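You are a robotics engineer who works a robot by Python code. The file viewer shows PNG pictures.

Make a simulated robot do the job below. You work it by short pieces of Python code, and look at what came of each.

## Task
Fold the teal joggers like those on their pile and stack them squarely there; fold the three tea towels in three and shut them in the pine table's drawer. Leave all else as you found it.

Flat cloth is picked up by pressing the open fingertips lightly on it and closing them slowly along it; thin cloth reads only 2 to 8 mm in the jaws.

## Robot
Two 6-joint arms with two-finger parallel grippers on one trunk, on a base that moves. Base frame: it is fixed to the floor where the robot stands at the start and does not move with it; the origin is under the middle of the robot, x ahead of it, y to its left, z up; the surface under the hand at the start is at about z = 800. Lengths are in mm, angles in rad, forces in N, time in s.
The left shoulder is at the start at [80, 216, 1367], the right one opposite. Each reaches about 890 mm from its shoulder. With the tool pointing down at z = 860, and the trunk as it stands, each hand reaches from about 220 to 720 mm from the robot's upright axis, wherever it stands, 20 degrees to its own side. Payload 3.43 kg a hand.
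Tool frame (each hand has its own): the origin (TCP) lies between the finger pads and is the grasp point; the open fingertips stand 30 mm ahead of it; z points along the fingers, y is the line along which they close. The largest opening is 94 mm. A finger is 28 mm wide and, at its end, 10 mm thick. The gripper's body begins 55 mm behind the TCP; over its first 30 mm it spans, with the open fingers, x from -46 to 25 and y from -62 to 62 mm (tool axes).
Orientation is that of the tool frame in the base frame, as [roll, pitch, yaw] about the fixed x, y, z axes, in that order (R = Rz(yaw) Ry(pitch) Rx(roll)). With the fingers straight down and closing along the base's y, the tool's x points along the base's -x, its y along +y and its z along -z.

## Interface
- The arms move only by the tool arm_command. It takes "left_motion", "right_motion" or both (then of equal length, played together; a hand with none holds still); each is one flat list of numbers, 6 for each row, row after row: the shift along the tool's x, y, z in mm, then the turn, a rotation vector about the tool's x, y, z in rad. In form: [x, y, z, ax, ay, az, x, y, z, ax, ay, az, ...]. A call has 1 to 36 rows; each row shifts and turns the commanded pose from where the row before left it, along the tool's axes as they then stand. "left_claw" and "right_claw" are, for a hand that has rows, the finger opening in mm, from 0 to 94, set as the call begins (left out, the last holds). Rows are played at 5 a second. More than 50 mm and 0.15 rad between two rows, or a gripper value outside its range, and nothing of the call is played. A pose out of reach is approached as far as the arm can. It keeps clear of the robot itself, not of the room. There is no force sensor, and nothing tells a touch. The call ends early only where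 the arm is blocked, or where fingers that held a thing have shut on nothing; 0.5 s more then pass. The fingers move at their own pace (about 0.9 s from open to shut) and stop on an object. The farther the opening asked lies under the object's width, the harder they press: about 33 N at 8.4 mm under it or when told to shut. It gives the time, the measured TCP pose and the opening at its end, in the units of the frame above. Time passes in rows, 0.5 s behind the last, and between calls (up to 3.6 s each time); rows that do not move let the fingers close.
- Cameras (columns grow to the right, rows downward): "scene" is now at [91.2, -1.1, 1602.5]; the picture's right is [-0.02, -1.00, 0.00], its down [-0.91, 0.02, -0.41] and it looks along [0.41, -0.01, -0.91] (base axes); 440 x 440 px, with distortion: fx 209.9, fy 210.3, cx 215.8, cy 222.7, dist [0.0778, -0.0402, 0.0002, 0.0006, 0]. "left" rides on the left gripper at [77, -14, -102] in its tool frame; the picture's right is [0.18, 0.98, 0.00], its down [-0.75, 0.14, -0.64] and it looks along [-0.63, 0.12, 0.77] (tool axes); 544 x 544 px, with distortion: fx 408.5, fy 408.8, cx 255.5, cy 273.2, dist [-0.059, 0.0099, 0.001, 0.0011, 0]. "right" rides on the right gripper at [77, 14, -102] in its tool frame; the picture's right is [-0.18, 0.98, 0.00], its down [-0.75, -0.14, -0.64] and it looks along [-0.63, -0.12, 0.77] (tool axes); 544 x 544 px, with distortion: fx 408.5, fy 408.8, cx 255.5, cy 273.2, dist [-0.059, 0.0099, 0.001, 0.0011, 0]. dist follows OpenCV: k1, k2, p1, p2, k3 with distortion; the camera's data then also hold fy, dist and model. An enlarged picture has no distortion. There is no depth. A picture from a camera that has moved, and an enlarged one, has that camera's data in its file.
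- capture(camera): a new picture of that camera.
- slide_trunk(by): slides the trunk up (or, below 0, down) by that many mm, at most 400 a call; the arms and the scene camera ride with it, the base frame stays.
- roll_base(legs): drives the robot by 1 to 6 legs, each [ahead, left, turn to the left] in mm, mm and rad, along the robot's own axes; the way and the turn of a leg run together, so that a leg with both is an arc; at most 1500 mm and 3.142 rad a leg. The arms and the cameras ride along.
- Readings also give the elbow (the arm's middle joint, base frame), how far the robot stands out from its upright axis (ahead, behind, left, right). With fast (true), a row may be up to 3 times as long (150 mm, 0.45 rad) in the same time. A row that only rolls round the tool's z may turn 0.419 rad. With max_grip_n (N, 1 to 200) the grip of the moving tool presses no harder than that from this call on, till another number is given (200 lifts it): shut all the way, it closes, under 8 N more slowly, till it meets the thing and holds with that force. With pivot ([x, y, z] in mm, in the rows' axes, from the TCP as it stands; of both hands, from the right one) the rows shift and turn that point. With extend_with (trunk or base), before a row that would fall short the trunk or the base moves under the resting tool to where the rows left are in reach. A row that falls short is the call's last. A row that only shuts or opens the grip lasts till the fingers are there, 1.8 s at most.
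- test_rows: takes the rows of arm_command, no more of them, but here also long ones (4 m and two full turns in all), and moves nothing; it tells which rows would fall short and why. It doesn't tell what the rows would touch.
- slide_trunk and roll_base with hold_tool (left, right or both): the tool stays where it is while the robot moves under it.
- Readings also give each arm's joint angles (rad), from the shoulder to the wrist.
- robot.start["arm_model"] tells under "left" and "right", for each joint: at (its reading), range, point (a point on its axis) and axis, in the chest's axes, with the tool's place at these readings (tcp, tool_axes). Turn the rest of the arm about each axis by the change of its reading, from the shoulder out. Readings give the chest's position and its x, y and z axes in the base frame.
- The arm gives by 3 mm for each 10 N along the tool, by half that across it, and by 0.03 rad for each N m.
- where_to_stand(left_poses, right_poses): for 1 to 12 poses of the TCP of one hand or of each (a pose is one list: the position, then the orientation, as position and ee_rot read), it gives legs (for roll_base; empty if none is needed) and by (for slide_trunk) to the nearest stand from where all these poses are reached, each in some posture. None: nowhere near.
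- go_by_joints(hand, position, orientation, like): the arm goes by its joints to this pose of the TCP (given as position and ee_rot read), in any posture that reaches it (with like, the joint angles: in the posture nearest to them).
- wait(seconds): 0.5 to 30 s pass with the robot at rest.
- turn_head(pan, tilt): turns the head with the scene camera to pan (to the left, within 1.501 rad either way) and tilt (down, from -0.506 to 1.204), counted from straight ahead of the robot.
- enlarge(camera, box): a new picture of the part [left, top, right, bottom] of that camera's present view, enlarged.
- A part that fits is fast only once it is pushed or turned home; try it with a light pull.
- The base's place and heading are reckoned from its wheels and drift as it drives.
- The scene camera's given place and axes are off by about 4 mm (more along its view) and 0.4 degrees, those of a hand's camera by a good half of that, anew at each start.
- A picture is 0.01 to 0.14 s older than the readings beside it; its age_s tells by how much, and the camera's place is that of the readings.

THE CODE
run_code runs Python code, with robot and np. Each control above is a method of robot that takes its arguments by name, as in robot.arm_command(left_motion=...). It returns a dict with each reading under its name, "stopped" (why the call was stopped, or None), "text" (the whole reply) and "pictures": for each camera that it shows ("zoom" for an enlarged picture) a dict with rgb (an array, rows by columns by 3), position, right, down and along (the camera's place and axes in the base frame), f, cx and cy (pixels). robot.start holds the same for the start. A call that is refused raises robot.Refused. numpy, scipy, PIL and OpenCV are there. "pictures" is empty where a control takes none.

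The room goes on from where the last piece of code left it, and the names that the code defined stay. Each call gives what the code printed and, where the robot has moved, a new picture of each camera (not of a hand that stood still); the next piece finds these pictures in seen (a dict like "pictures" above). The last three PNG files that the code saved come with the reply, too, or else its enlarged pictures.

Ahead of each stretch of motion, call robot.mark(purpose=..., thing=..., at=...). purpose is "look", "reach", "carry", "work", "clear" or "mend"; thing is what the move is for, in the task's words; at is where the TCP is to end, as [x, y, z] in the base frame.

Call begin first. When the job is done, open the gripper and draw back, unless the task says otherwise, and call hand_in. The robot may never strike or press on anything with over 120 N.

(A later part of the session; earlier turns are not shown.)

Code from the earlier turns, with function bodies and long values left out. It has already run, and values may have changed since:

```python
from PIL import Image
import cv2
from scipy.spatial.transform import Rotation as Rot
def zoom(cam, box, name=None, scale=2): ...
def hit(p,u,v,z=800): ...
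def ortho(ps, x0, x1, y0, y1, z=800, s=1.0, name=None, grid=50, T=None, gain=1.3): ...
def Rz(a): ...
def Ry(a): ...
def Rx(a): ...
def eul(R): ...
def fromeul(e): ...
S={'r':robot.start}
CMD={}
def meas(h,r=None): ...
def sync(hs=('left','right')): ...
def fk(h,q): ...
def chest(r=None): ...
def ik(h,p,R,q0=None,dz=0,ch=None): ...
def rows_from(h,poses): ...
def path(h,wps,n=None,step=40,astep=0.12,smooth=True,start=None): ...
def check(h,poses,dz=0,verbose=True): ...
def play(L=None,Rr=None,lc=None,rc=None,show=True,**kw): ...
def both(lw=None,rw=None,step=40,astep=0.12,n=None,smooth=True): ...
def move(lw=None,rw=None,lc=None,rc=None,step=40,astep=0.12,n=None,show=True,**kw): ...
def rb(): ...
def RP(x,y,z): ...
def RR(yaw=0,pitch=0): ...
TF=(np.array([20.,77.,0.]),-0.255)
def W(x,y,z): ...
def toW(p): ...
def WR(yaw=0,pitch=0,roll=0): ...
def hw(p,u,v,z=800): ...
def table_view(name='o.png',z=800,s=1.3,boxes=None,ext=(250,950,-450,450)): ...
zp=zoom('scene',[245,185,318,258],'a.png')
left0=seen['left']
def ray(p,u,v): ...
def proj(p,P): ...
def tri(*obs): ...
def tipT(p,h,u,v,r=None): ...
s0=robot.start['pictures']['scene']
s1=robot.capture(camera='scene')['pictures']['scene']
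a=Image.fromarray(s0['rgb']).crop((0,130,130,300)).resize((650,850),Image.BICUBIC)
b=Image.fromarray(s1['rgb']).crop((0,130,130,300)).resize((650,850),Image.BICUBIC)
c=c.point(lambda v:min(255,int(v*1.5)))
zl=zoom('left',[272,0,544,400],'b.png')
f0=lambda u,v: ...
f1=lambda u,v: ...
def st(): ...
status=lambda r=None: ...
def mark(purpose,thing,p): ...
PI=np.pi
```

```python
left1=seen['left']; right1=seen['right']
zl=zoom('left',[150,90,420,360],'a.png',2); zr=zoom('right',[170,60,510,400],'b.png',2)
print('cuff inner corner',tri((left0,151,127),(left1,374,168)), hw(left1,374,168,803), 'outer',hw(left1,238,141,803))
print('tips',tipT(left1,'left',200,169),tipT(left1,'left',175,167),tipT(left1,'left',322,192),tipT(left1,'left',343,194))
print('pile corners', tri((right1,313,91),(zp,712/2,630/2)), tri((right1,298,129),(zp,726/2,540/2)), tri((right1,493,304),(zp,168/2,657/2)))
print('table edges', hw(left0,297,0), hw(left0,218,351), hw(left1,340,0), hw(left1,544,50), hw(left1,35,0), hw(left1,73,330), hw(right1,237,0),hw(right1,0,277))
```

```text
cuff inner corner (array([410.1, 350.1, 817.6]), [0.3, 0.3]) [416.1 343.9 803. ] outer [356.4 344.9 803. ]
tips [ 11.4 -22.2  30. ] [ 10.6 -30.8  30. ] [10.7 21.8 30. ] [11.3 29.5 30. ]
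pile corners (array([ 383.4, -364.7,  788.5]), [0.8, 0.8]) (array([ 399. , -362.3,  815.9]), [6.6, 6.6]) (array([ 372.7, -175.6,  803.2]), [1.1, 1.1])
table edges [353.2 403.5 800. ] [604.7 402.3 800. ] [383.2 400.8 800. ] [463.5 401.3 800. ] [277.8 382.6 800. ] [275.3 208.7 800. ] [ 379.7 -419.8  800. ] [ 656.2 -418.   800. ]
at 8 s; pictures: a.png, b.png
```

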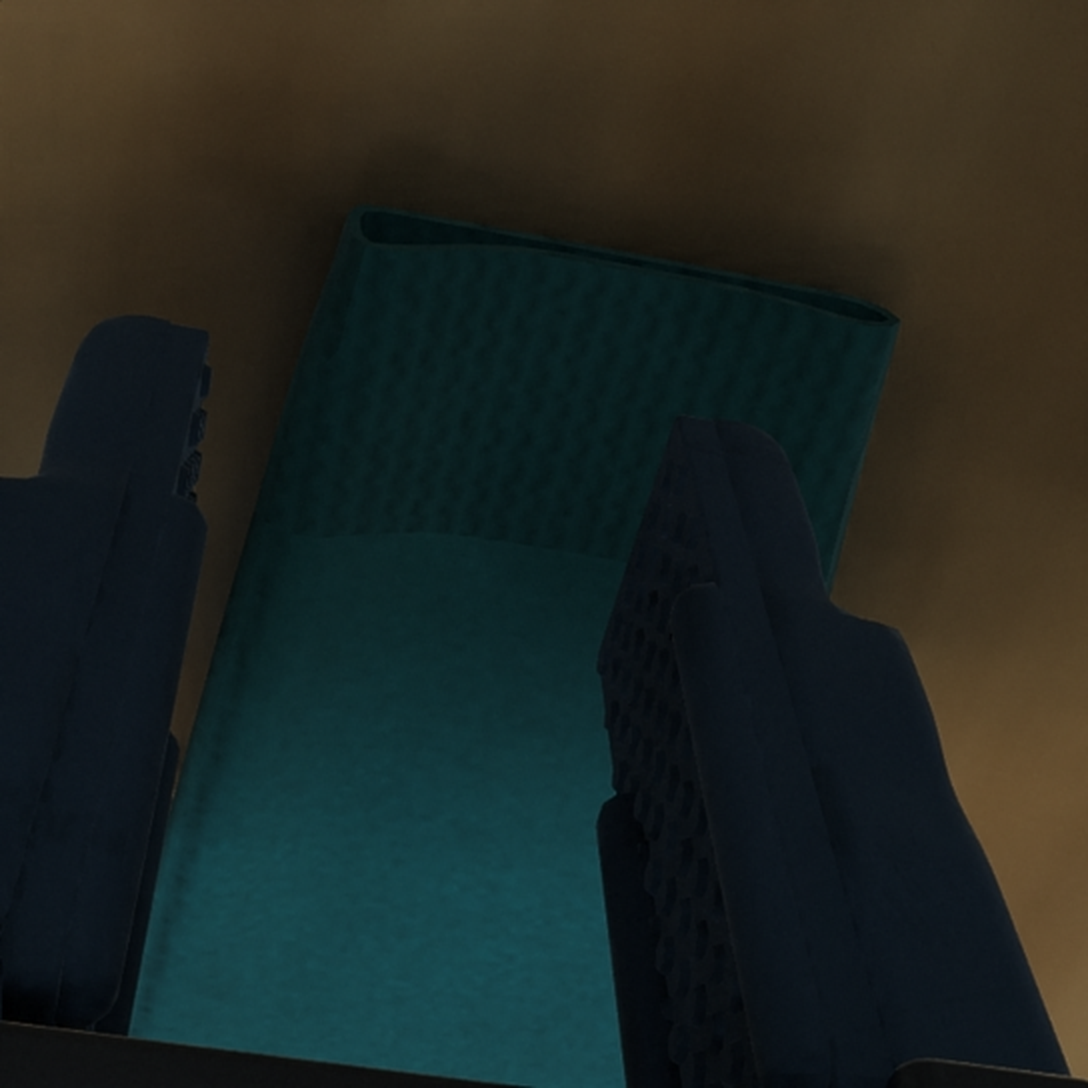

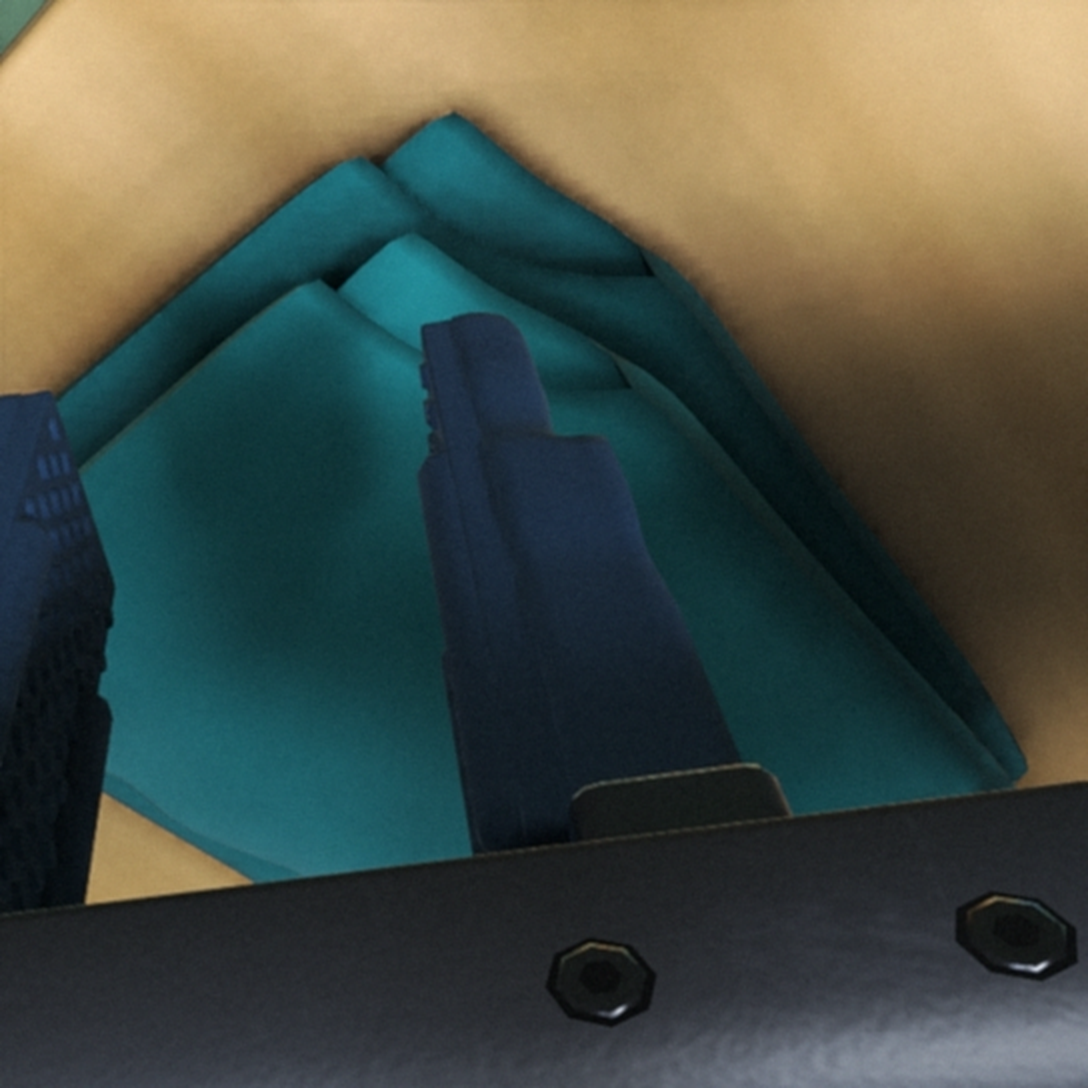

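```python
mark('reach','teal joggers',W(367,-45,860))
move([(W(366,330,840),WR(-PI/2))],[(W(385,-180,900),WR(1.4,0.1)),(W(367,-45,862),WR(PI/2))])
```

```text
t 10.1 
left W [365.6 329.1 840.7] w 40.1 err [-0.4 -0.9  0.7] rot err [ 0.     0.002 -0.002] q [ 0.37 -0.12  0.    1.95  0.   -1.83 -1.95]
right W [366.4 -45.7 862.4] w 39.6 err [-0.6 -0.7  0.4] rot err [ 0.002  0.001 -0.005] q [-0.53 -0.05  0.    1.94  0.   -1.89 -1.03]
at 10 s; pictures: scene, right, left
```

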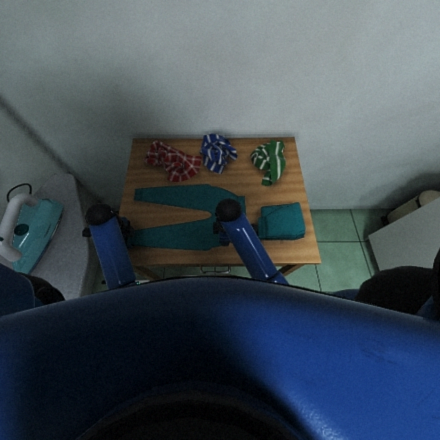

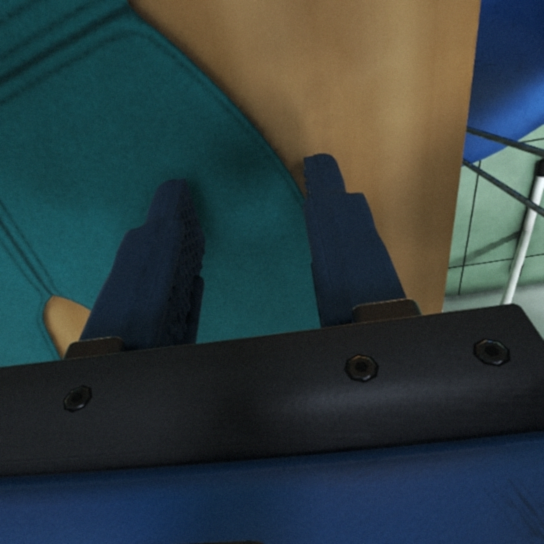

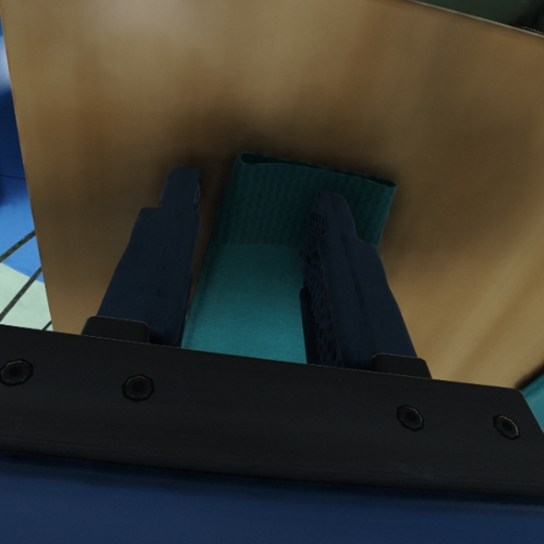

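```python
left2=seen['left']; right2=seen['right']
zl2=zoom('left',[150,90,420,360],'a.png',2)
for z in (790,800,810,820):
    print(z,'inner',hw(zl,899/2,320/2,z),hw(left2,397,184,z),hw(left0,151,127,z),'front',hw(left1,73,330,z)[0],hw(left2,52,332,z)[0],hw(left1,35,0,z)[0],hw(left2,2,10,z)[0],hw(right2,482,0,z)[0],hw(right2,442,312,z)[0])
def sweep(p1,p2,ext,zr,mask=None):
    out=[]
    for z in zr:
        a=ortho([p1],*ext,z=z,s=2,T=TF,gain=1).astype(float).mean(2); b=ortho([p2],*ext,z=z,s=2,T=TF,gain=1).astype(float).mean(2)
        a=cv2.GaussianBlur(a,(0,0),1)-cv2.GaussianBlur(a,(0,0),6); b=cv2.GaussianBlur(b,(0,0),1)-cv2.GaussianBlur(b,(0,0),6)
        out.append((z,round(float((a*b).sum()/np.sqrt((a*a).sum()*(b*b).sum())),3)))
    return out
print(sweep(left1,left2,(400,450,335,370),range(790,822,2)))
print(sweep(left1,left2,(270,310,250,380),range(790,822,2)))
print([hw(right2,u,v,802) for u,v in ((130,5),(200,70),(260,135),(303,200))])
```

```text
790 inner [421.4 338.8 790. ] [422.5 338.8 790. ] [424.2 344.7 790. ] front 270.7 269.6 273.4 272.5 272.3 272.0
800 inner [417.5 342.9 800. ] [417.8 343.3 800. ] [419.  346.7 800. ] front 275.3 275.0 277.8 277.7 276.9 276.6
810 inner [413.5 347.  810. ] [413.1 347.7 810. ] [413.8 348.7 810. ] front 279.9 280.4 282.3 282.8 281.4 281.1
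820 inner [409.6 351.  820. ] [408.3 352.1 820. ] [408.5 350.7 820. ] front 284.5 285.7 286.7 288.0 285.9 285.7
[(790, 0.806), (792, 0.816), (794, 0.834), (796, 0.856), (798, 0.876), (800, 0.89), (802, 0.898), (804, 0.907), (806, 0.911), (808, 0.904), (810, 0.889), (812, 0.87), (814, 0.846), (816, 0.812), (818, 0.766), (820, 0.724)]
[(790, 0.619), (792, 0.598), (794, 0.553), (796, 0.525), (798, 0.542), (800, 0.554), (802, 0.549), (804, 0.535), (806, 0.511), (808, 0.485), (810, 0.454), (812, 0.423), (814, 0.372), (816, 0.314), (818, 0.265), (820, 0.238)]
[array([ 396.2, -114.6,  802. ]), array([378.3, -89.5, 802. ]), array([361. , -60.8, 802. ]), array([347.4, -27.5, 802. ])]
at 10 s; pictures: a.png
```

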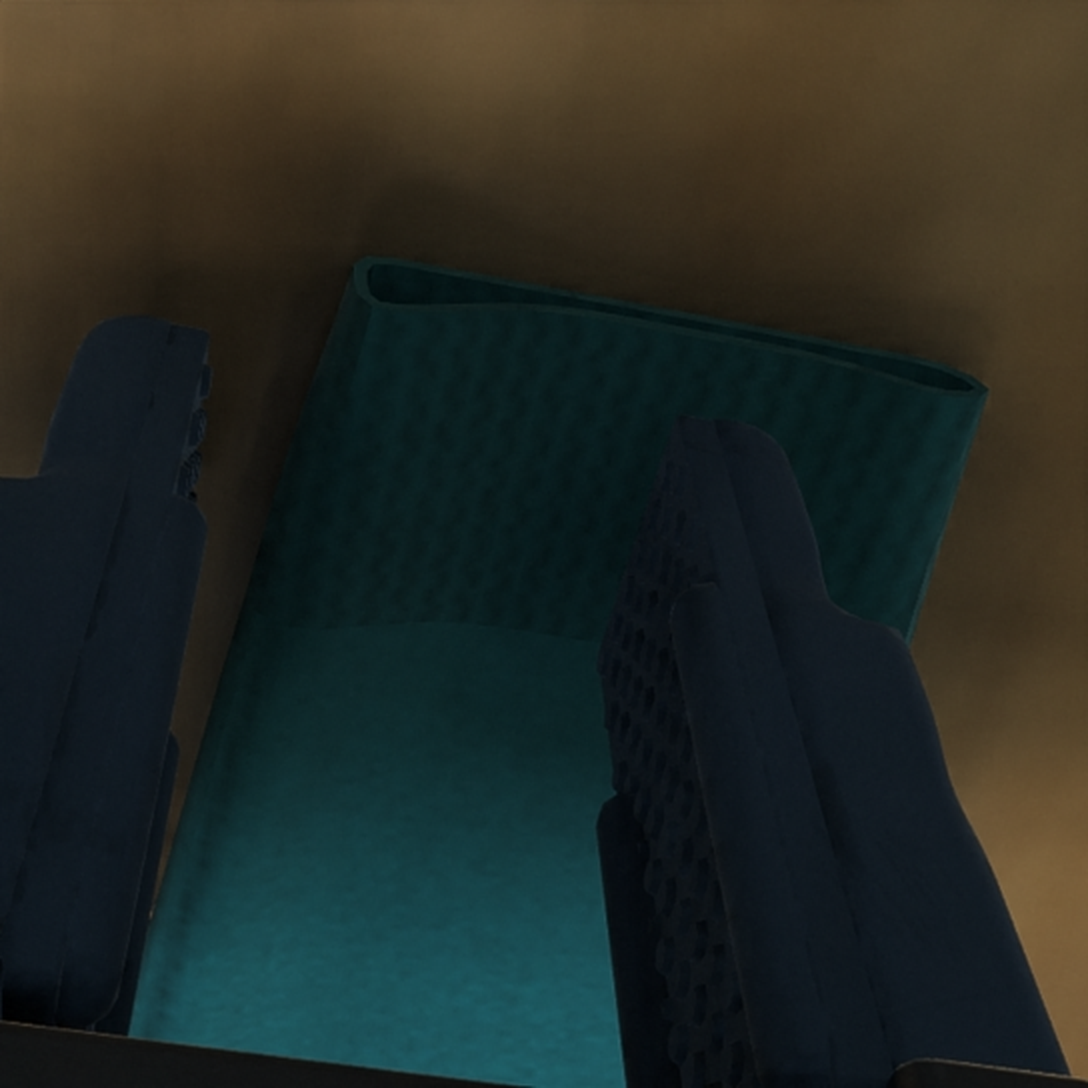

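```python
mark('reach','teal joggers',W(365,-48,829))
move([(W(366,328,829),WR(-PI/2))],[(W(365,-48,829),WR(PI/2))],step=10)
```

```text
t 11.2 
left W [365.6 327.4 832.6] w 40.3 err [-0.4 -0.6  3.6] rot err [ 0.    -0.007  0.   ] q [ 0.37 -0.13  0.    1.92  0.   -1.79 -1.94]
right W [364.6 -48.8 832.2] w 39.6 err [-0.4 -0.8  3.2] rot err [ 0.002 -0.006  0.004] q [-0.52 -0.07  0.    1.86  0.   -1.79 -1.04]
at 11 s; pictures: scene, right, left
```

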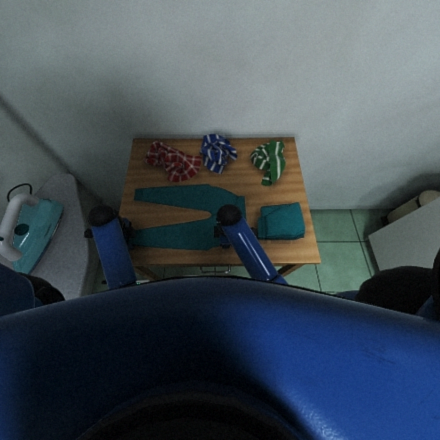

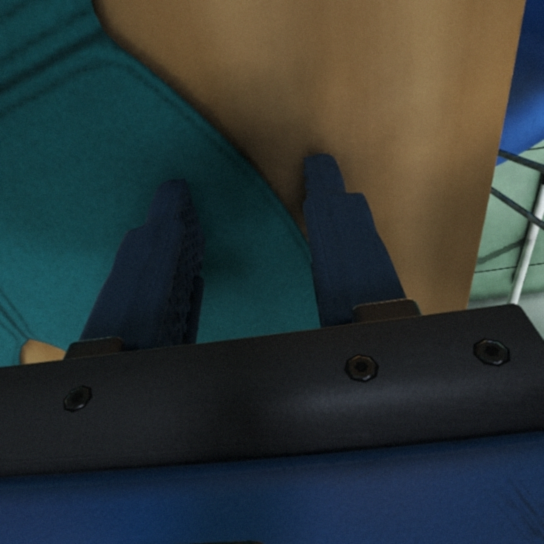

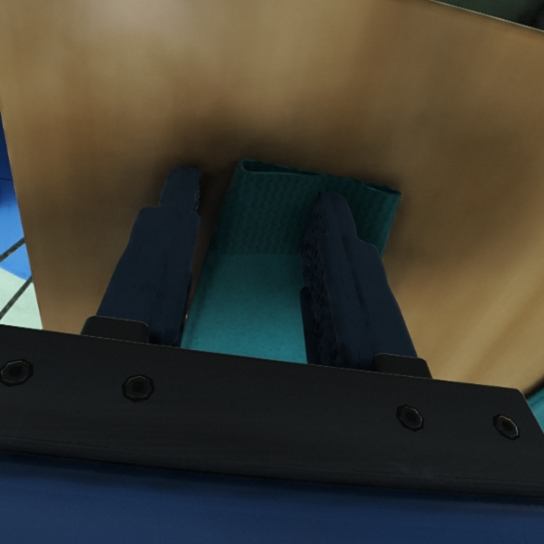

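```python
mark('work','teal joggers',W(365,-48,830))
play([(W(366,328,830),WR(-PI/2))]*8,[(W(365,-48,830),WR(PI/2))]*8,lc=0,rc=0,max_grip_n=7)
```

```text
t 15.6 
left W [366.  326.8 832.7] w 4.7 err [ 0.  -1.2  2.7] rot err [-0.004 -0.006  0.002] q [ 0.37 -0.13  0.    1.93  0.   -1.79 -1.94]
right W [364.9 -48.7 832.4] w 4.0 err [-0.1 -0.7  2.4] rot err [ 0.002 -0.004 -0.003] q [-0.52 -0.07  0.    1.87  0.   -1.79 -1.04]
at 16 s; pictures: scene, right, left
```

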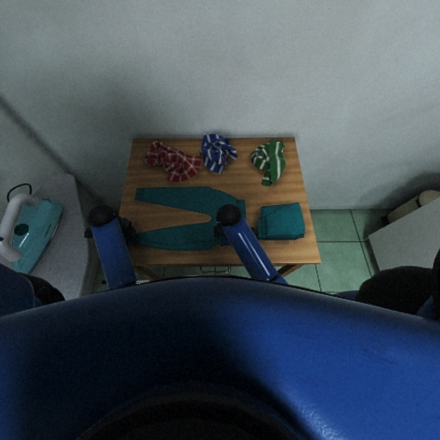

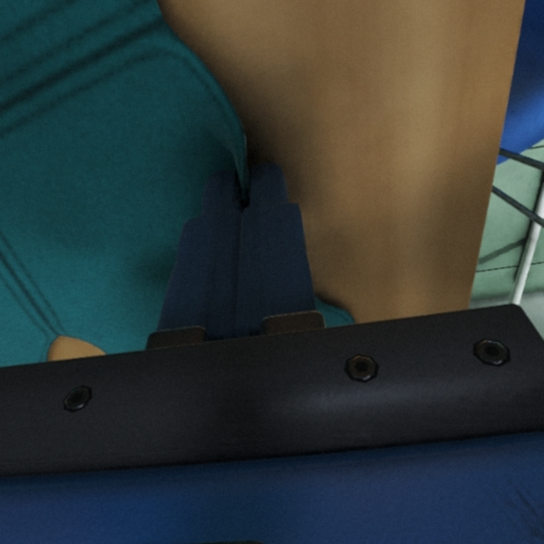

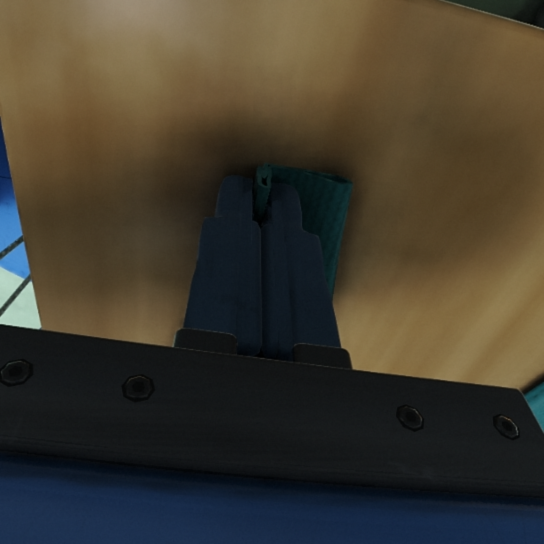

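```python
zl=zoom('left',[190,120,370,300],'a.png',2); zr=zoom('right',[150,80,350,280],'b.png',2)
zs,raw=table_view()
```

```text
at 16 s; pictures: a.png, b.png, o.png
```

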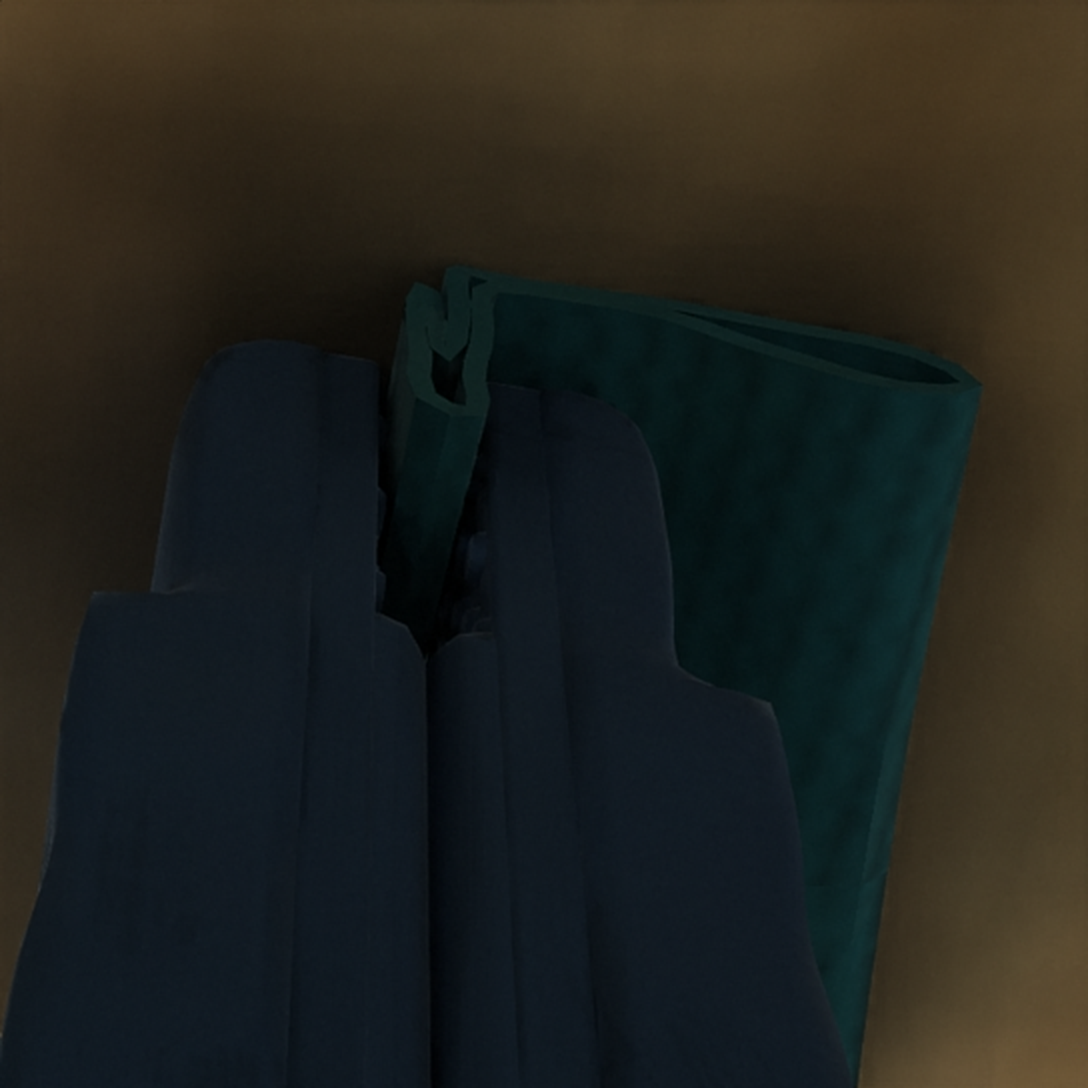

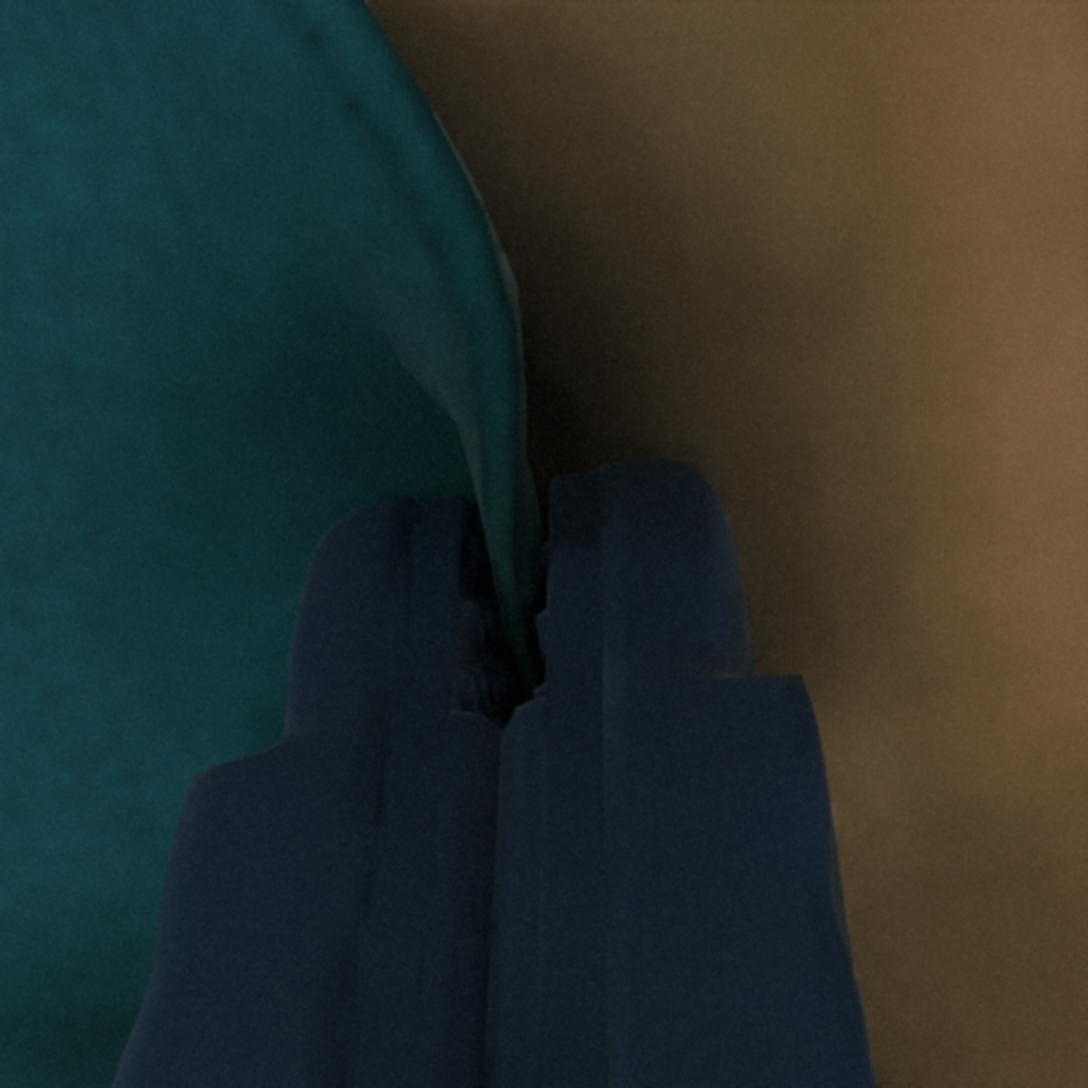

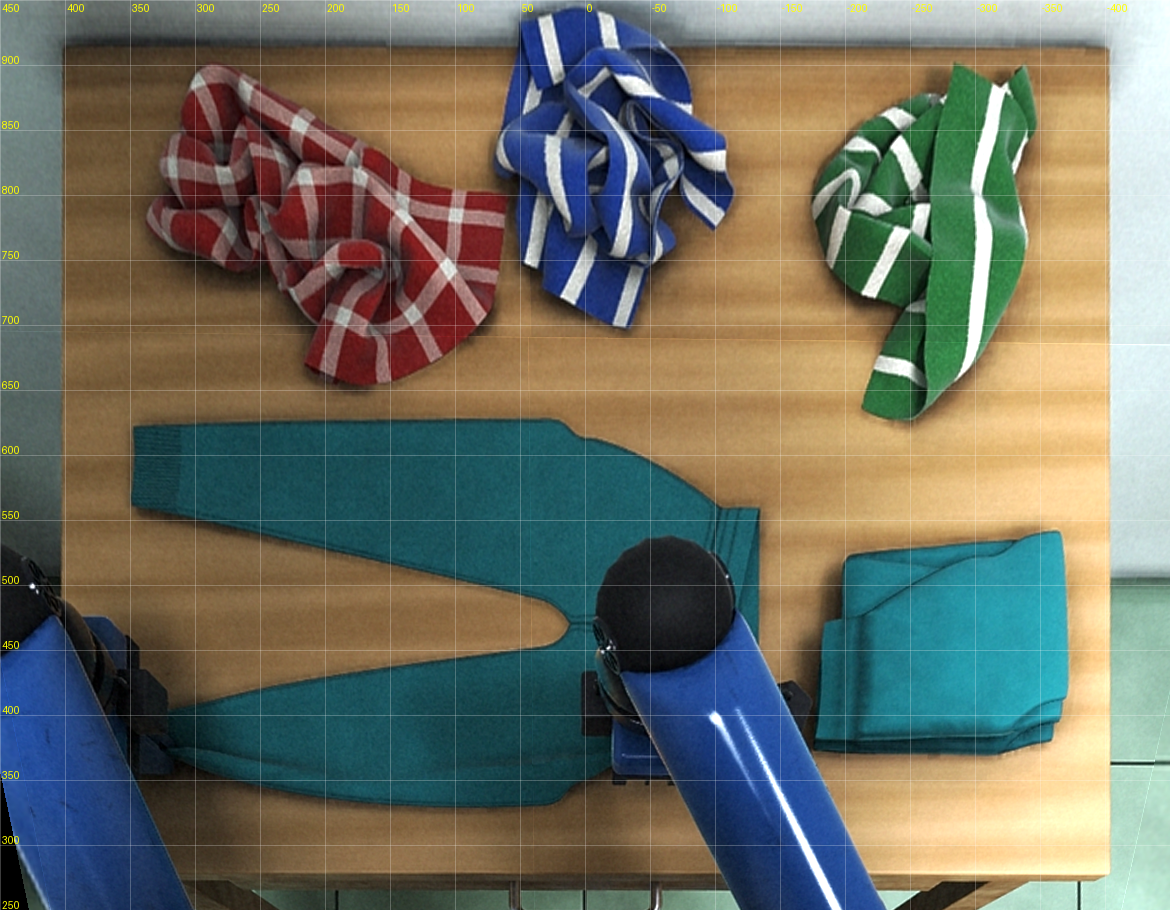

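```python
def TP(x,y,z,R):  # pose from the fingertip point (work frame)
    return (W(x,y,z)-30*R[:,2],R)
def tipW(h): 
    p,R=meas(h); return toW(p+30*R[:,2]).round(1)
L=[];Q=[]
n=16
for i in range(1,n+1):
    u=i/n; u=u-0.5*np.sin(2*PI*u)/(2*PI); th=u*PI*0.88
    pit=0.15*np.sin(min(th,PI/2)*2)*0+np.interp(th,[0,0.7,1.5,2.76],[0,0.15,0.05,-0.22])
    L.append(TP(478-112*np.cos(th),328-5*th/PI,801+98*np.sin(th)+8*th/PI,WR(-PI/2,pit)))
    Q.append(TP(469-104*np.cos(th),-48,801+88*np.sin(th)+8*th/PI,WR(PI/2,pit)))
print(check('left',L),check('right',Q))
print(check('left',[TP(592,323,812,WR(-PI/2,-0.25))]),check('right',[TP(574,-48,812,WR(PI/2,-0.25))]))
if check('left',L)[0]<3 and check('right',Q)[0]<3:
    mark('work','teal joggers',Q[-1][0])
    play(L,Q,lc=0,rc=0,max_grip_n=20)
    zs,raw=table_view()
```

```text
unreachable left 7 [543. 277. 931.] 2.1 [ 0.29  0.13  0.    1.95  0.02 -2.01 -1.86]
  unreachable left 8 [571. 270. 933.] 5.6 [ 0.26  0.22  0.    1.83  0.01 -2.01 -1.84]
  unreachable left 9 [599. 262. 929.] 5.0 [ 0.24  0.32  0.    1.68 -0.01 -2.01 -1.82]
(np.float64(5.624775606171805), array([ 0.18782272,  0.64608278,  0.        ,  0.95801273, -0.04325973,
       -1.82048398, -1.77005743])) (np.float64(3.471106676577548e-12), array([-0.29823222,  0.63310465,  0.        ,  0.96947492,  0.06718801,
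       -1.81307201, -1.25807632]))
(np.float64(1.0586799878736385e-11), array([ 0.18130051,  0.75613893,  0.        ,  0.64854207, -0.04609487,
       -1.65100463, -1.75540954])) (np.float64(3.7448590907825296e-13), array([-0.29038782,  0.7242254 ,  0.        ,  0.70858989,  0.07247841,
       -1.67289428, -1.27647596]))
  unreachable left 7 [543. 277. 931.] 2.1 [ 0.29  0.13  0.    1.95  0.02 -2.01 -1.86]
  unreachable left 8 [571. 270. 933.] 5.6 [ 0.26  0.22  0.    1.83  0.01 -2.01 -1.84]
  unreachable left 9 [599. 262. 929.] 5.0 [ 0.24  0.32  0.    1.68 -0.01 -2.01 -1.82]
at 16 s; pictures: none, as the robot has not moved
```

```python
L=[];Q=[]
for i in range(1,n+1):
    u=i/n; u=u-0.5*np.sin(2*PI*u)/(2*PI); th=u*PI*0.88
    pit=np.interp(th,[0,0.7,1.5,2.1,2.76],[0,0.17,0.16,0.0,-0.28])
    L.append(TP(478-112*np.cos(th),328-5*th/PI,801+96*np.sin(th)+8*th/PI,WR(-PI/2,pit)))
    Q.append(TP(469-104*np.cos(th),-48,801+88*np.sin(th)+8*th/PI,WR(PI/2,pit)))
if check('left',L)[0]<3 and check('right',Q)[0]<3:
    mark('work','teal joggers',Q[-1][0])
    play(L,Q,lc=0,rc=0,max_grip_n=20)
    zs,raw=table_view(); print(tipW('left'),tipW('right'))
```

```text
t 19.4 
left W [590.  322.6 873.4] w 3.8 err [-0.4 -1.   1.2] rot err [-0.003 -0.004  0.002] q [ 0.18  0.7   0.    0.86 -0.05 -1.83 -1.76]
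right W [573.4 -49.3 869.7] w 3.2 err [-0.6 -1.3  0.4] rot err [ 0.001 -0.005  0.002] q [-0.29  0.68  0.    0.88  0.08 -1.82 -1.27]
[581.9 322.5 844.5] [565.2 -49.2 840.8]
at 20 s; pictures: scene, right, left, o.png
```

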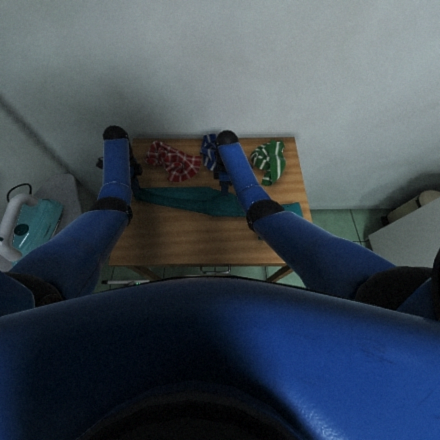

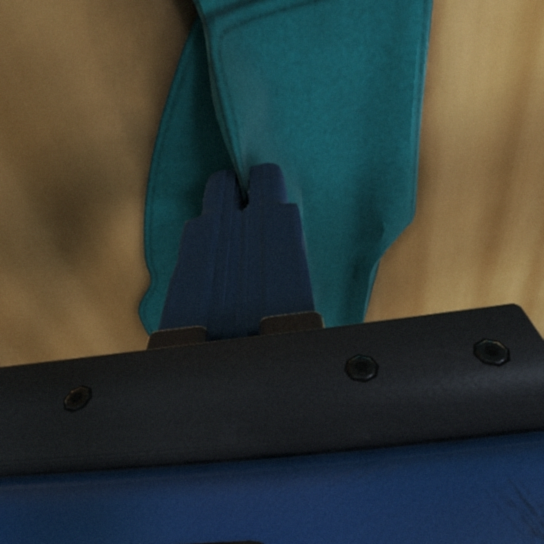

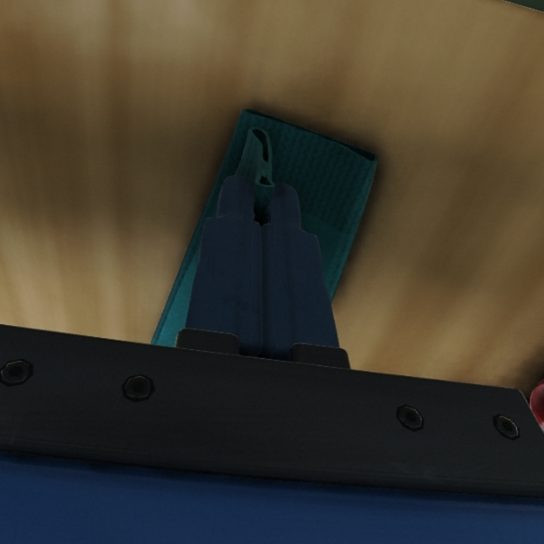

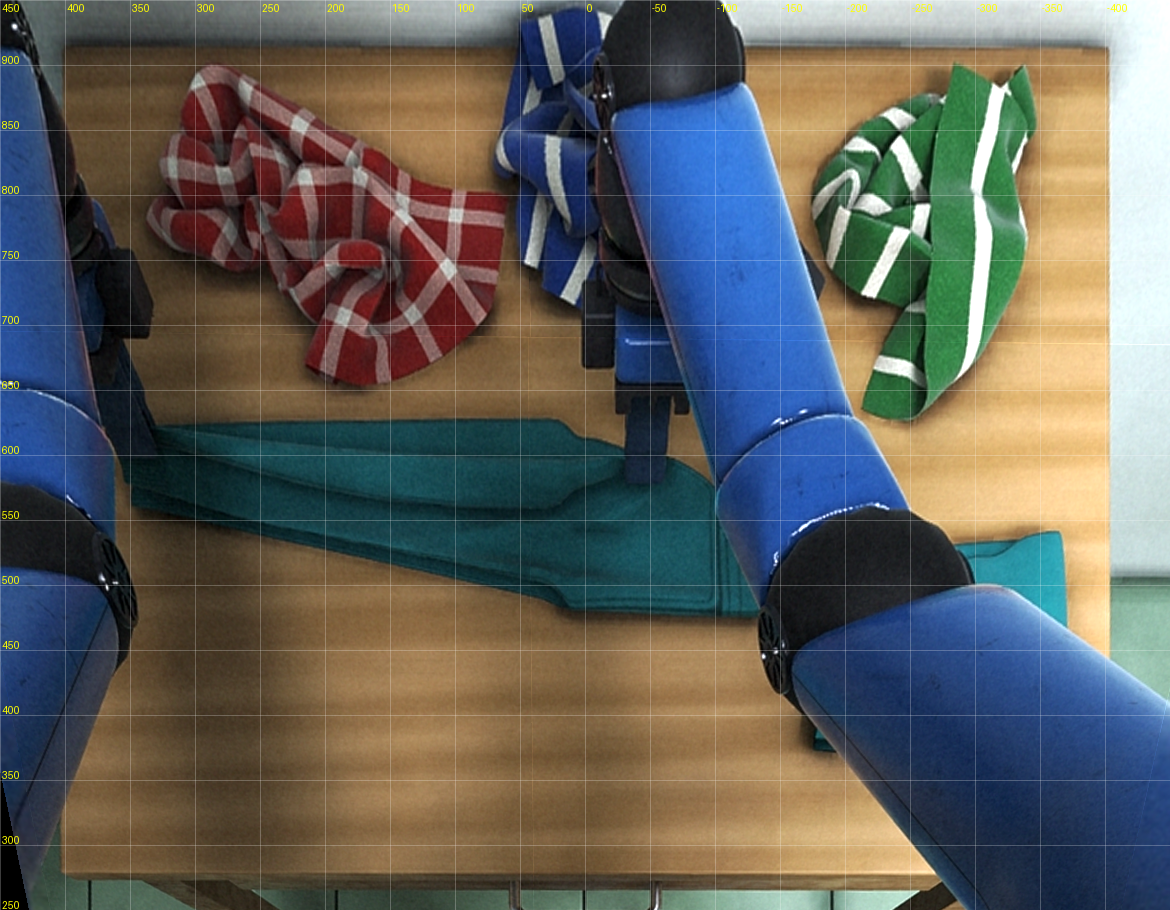

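```python
z=zoom('scene',[125,140,255,270],'a.png')
l3=seen['left']; r3=seen['right']
print('far cuff',hw(l3,245,110,804),hw(l3,377,160,804))
print('far edge',[hw(r3,u,v,804) for u,v in ((192,30),(160,130),(146,210),(150,285))],'fold',[hw(r3,u,v,806) for u,v in ((432,5),(420,120),(412,218),(380,262))])
zr=zoom('right',[100,0,460,360],'b.png',2)
```

```text
far cuff [561.6 342.4 804. ] [620.6 338.  804. ]
far edge [array([ 568. , -105.8,  804. ]), array([590.1, -74.4, 804. ]), array([607.1, -42.5, 804. ]), array([619.3,  -2.5, 804. ])] fold [array([471.4, -94.8, 806. ]), array([473.9, -47.8, 806. ]), array([474.7,   6.9, 806. ]), array([493.9,  30.7, 806. ])]
at 20 s; pictures: a.png, b.png
```

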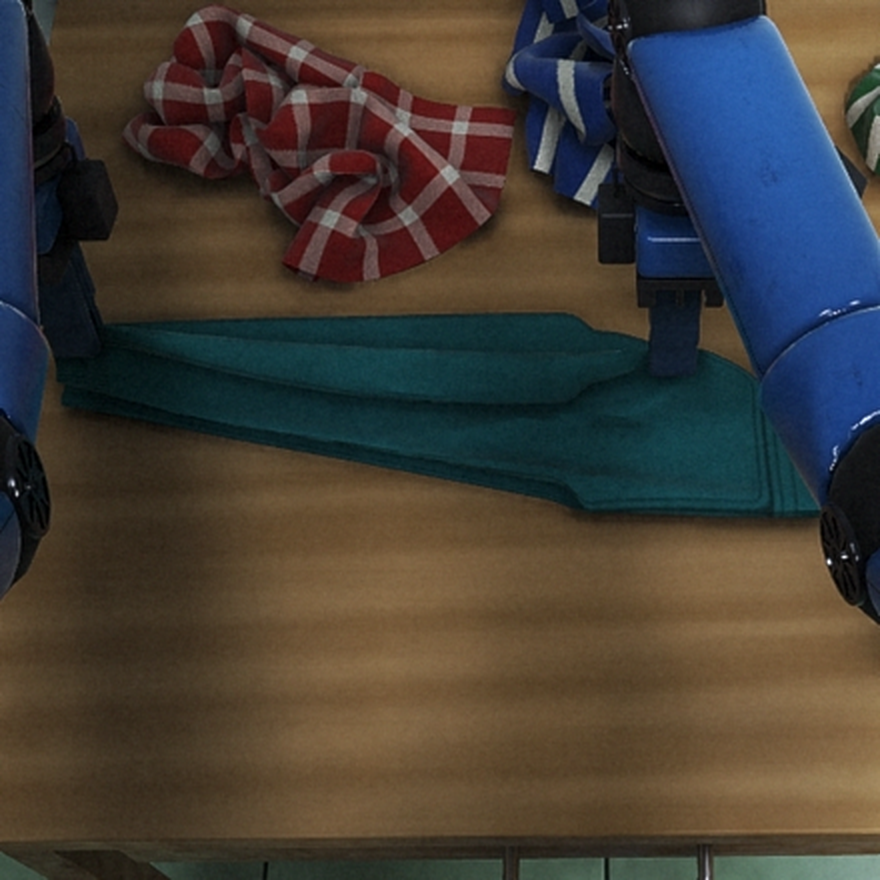

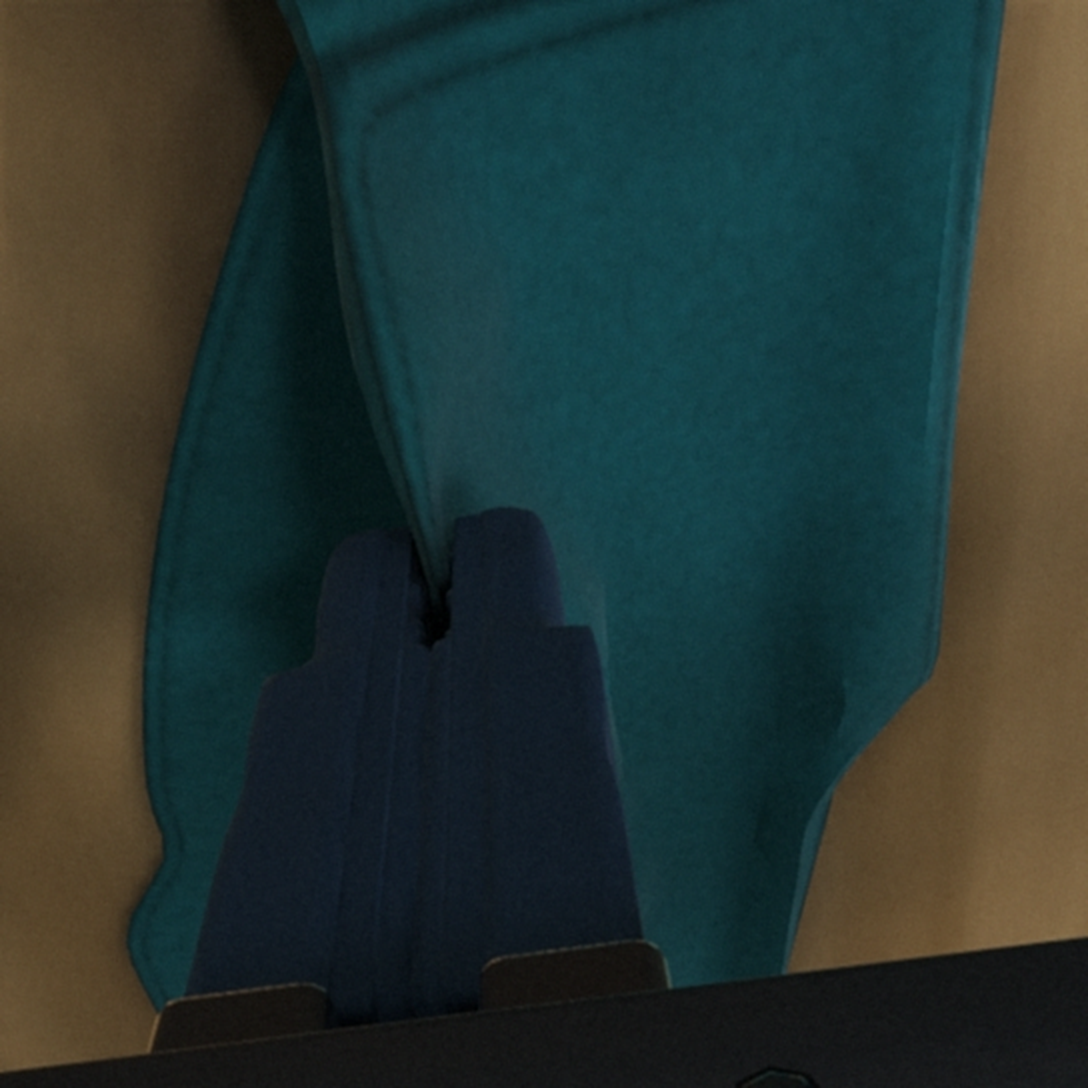

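```python
mark('work','teal joggers',W(580,-48,842))
move([TP(590,323,813,WR(-PI/2,-0.28))],[TP(572,-48,813,WR(PI/2,-0.28))],step=12,show=False)
mark('clear','teal joggers',W(640,-48,870))
play([CMD['left']]*2,[CMD['right']]*2,lc=24,rc=24,show=False)
move([TP(625,323,816,WR(-PI/2,-0.05)),TP(640,323,835,WR(-PI/2,0.05))],[TP(612,-48,816,WR(PI/2,-0.08)),TP(630,-48,835,WR(PI/2,0.05))],step=16,astep=0.08)
z=zoom('scene',[125,140,255,270],'a.png')
```

```text
t 23.7 
left W [638.3 321.8 865.6] w 23.8 err [-0.2 -1.2  0.6] rot err [0.003 0.002 0.   ] q [ 0.18  0.62  0.    0.99  0.01 -1.57 -1.76]
right W [628.1 -49.2 866.4] w 24.3 err [-0.4 -1.2  1.4] rot err [ 0.007 -0.     0.002] q [-0.29  0.63  0.    0.98 -0.01 -1.56 -1.27]
at 24 s; pictures: scene, right, left, a.png
```

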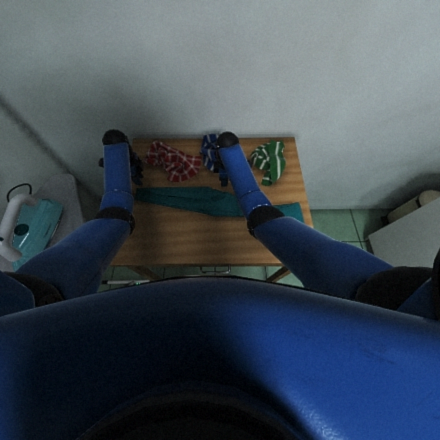

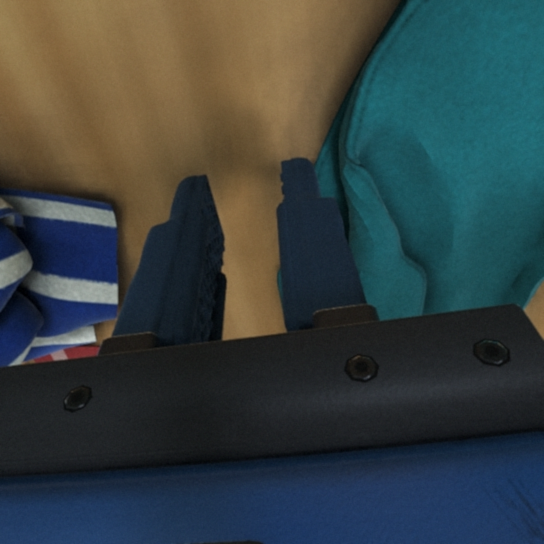

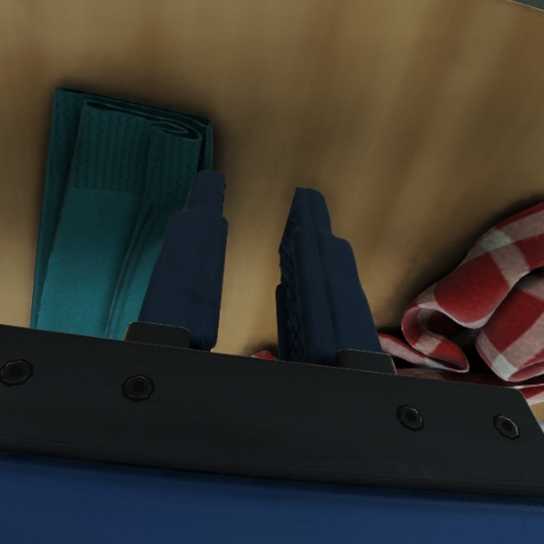

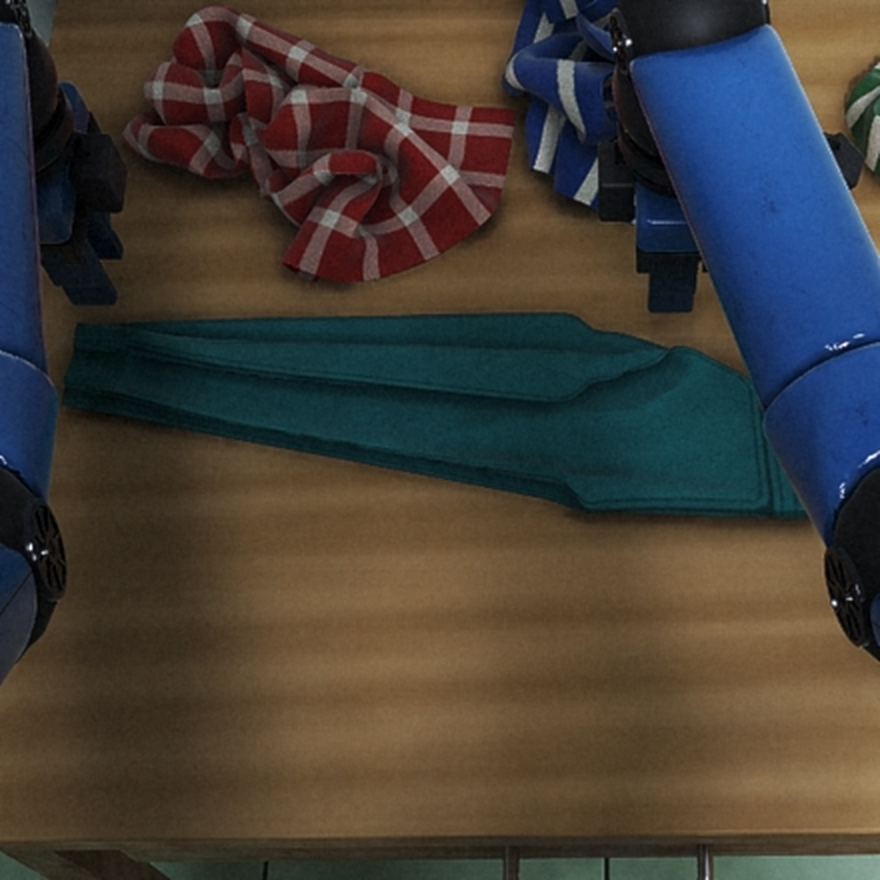

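```python
def zoomg(cam,box,name,gain=2.0,scale=2):
    p=zoom(cam,box); im=Image.fromarray((255*np.clip(p['rgb']/255.*gain,0,1)**0.8).astype(np.uint8)); im.resize((im.width*scale,im.height*scale),Image.LANCZOS).save(name); return p
zl=zoomg('left',[30,60,250,280],'a.png',2.5); zr=zoomg('right',[270,60,544,334],'b.png',1.5)
zs,raw=table_view(ext=(430,700,-150,400),s=2.2,z=808,boxes=[[125,140,255,270],[125,165,198,238],[185,165,258,238]])
l4=seen['left']; r4=seen['right']
```

```text
at 24 s; pictures: a.png, b.png, o.png
```

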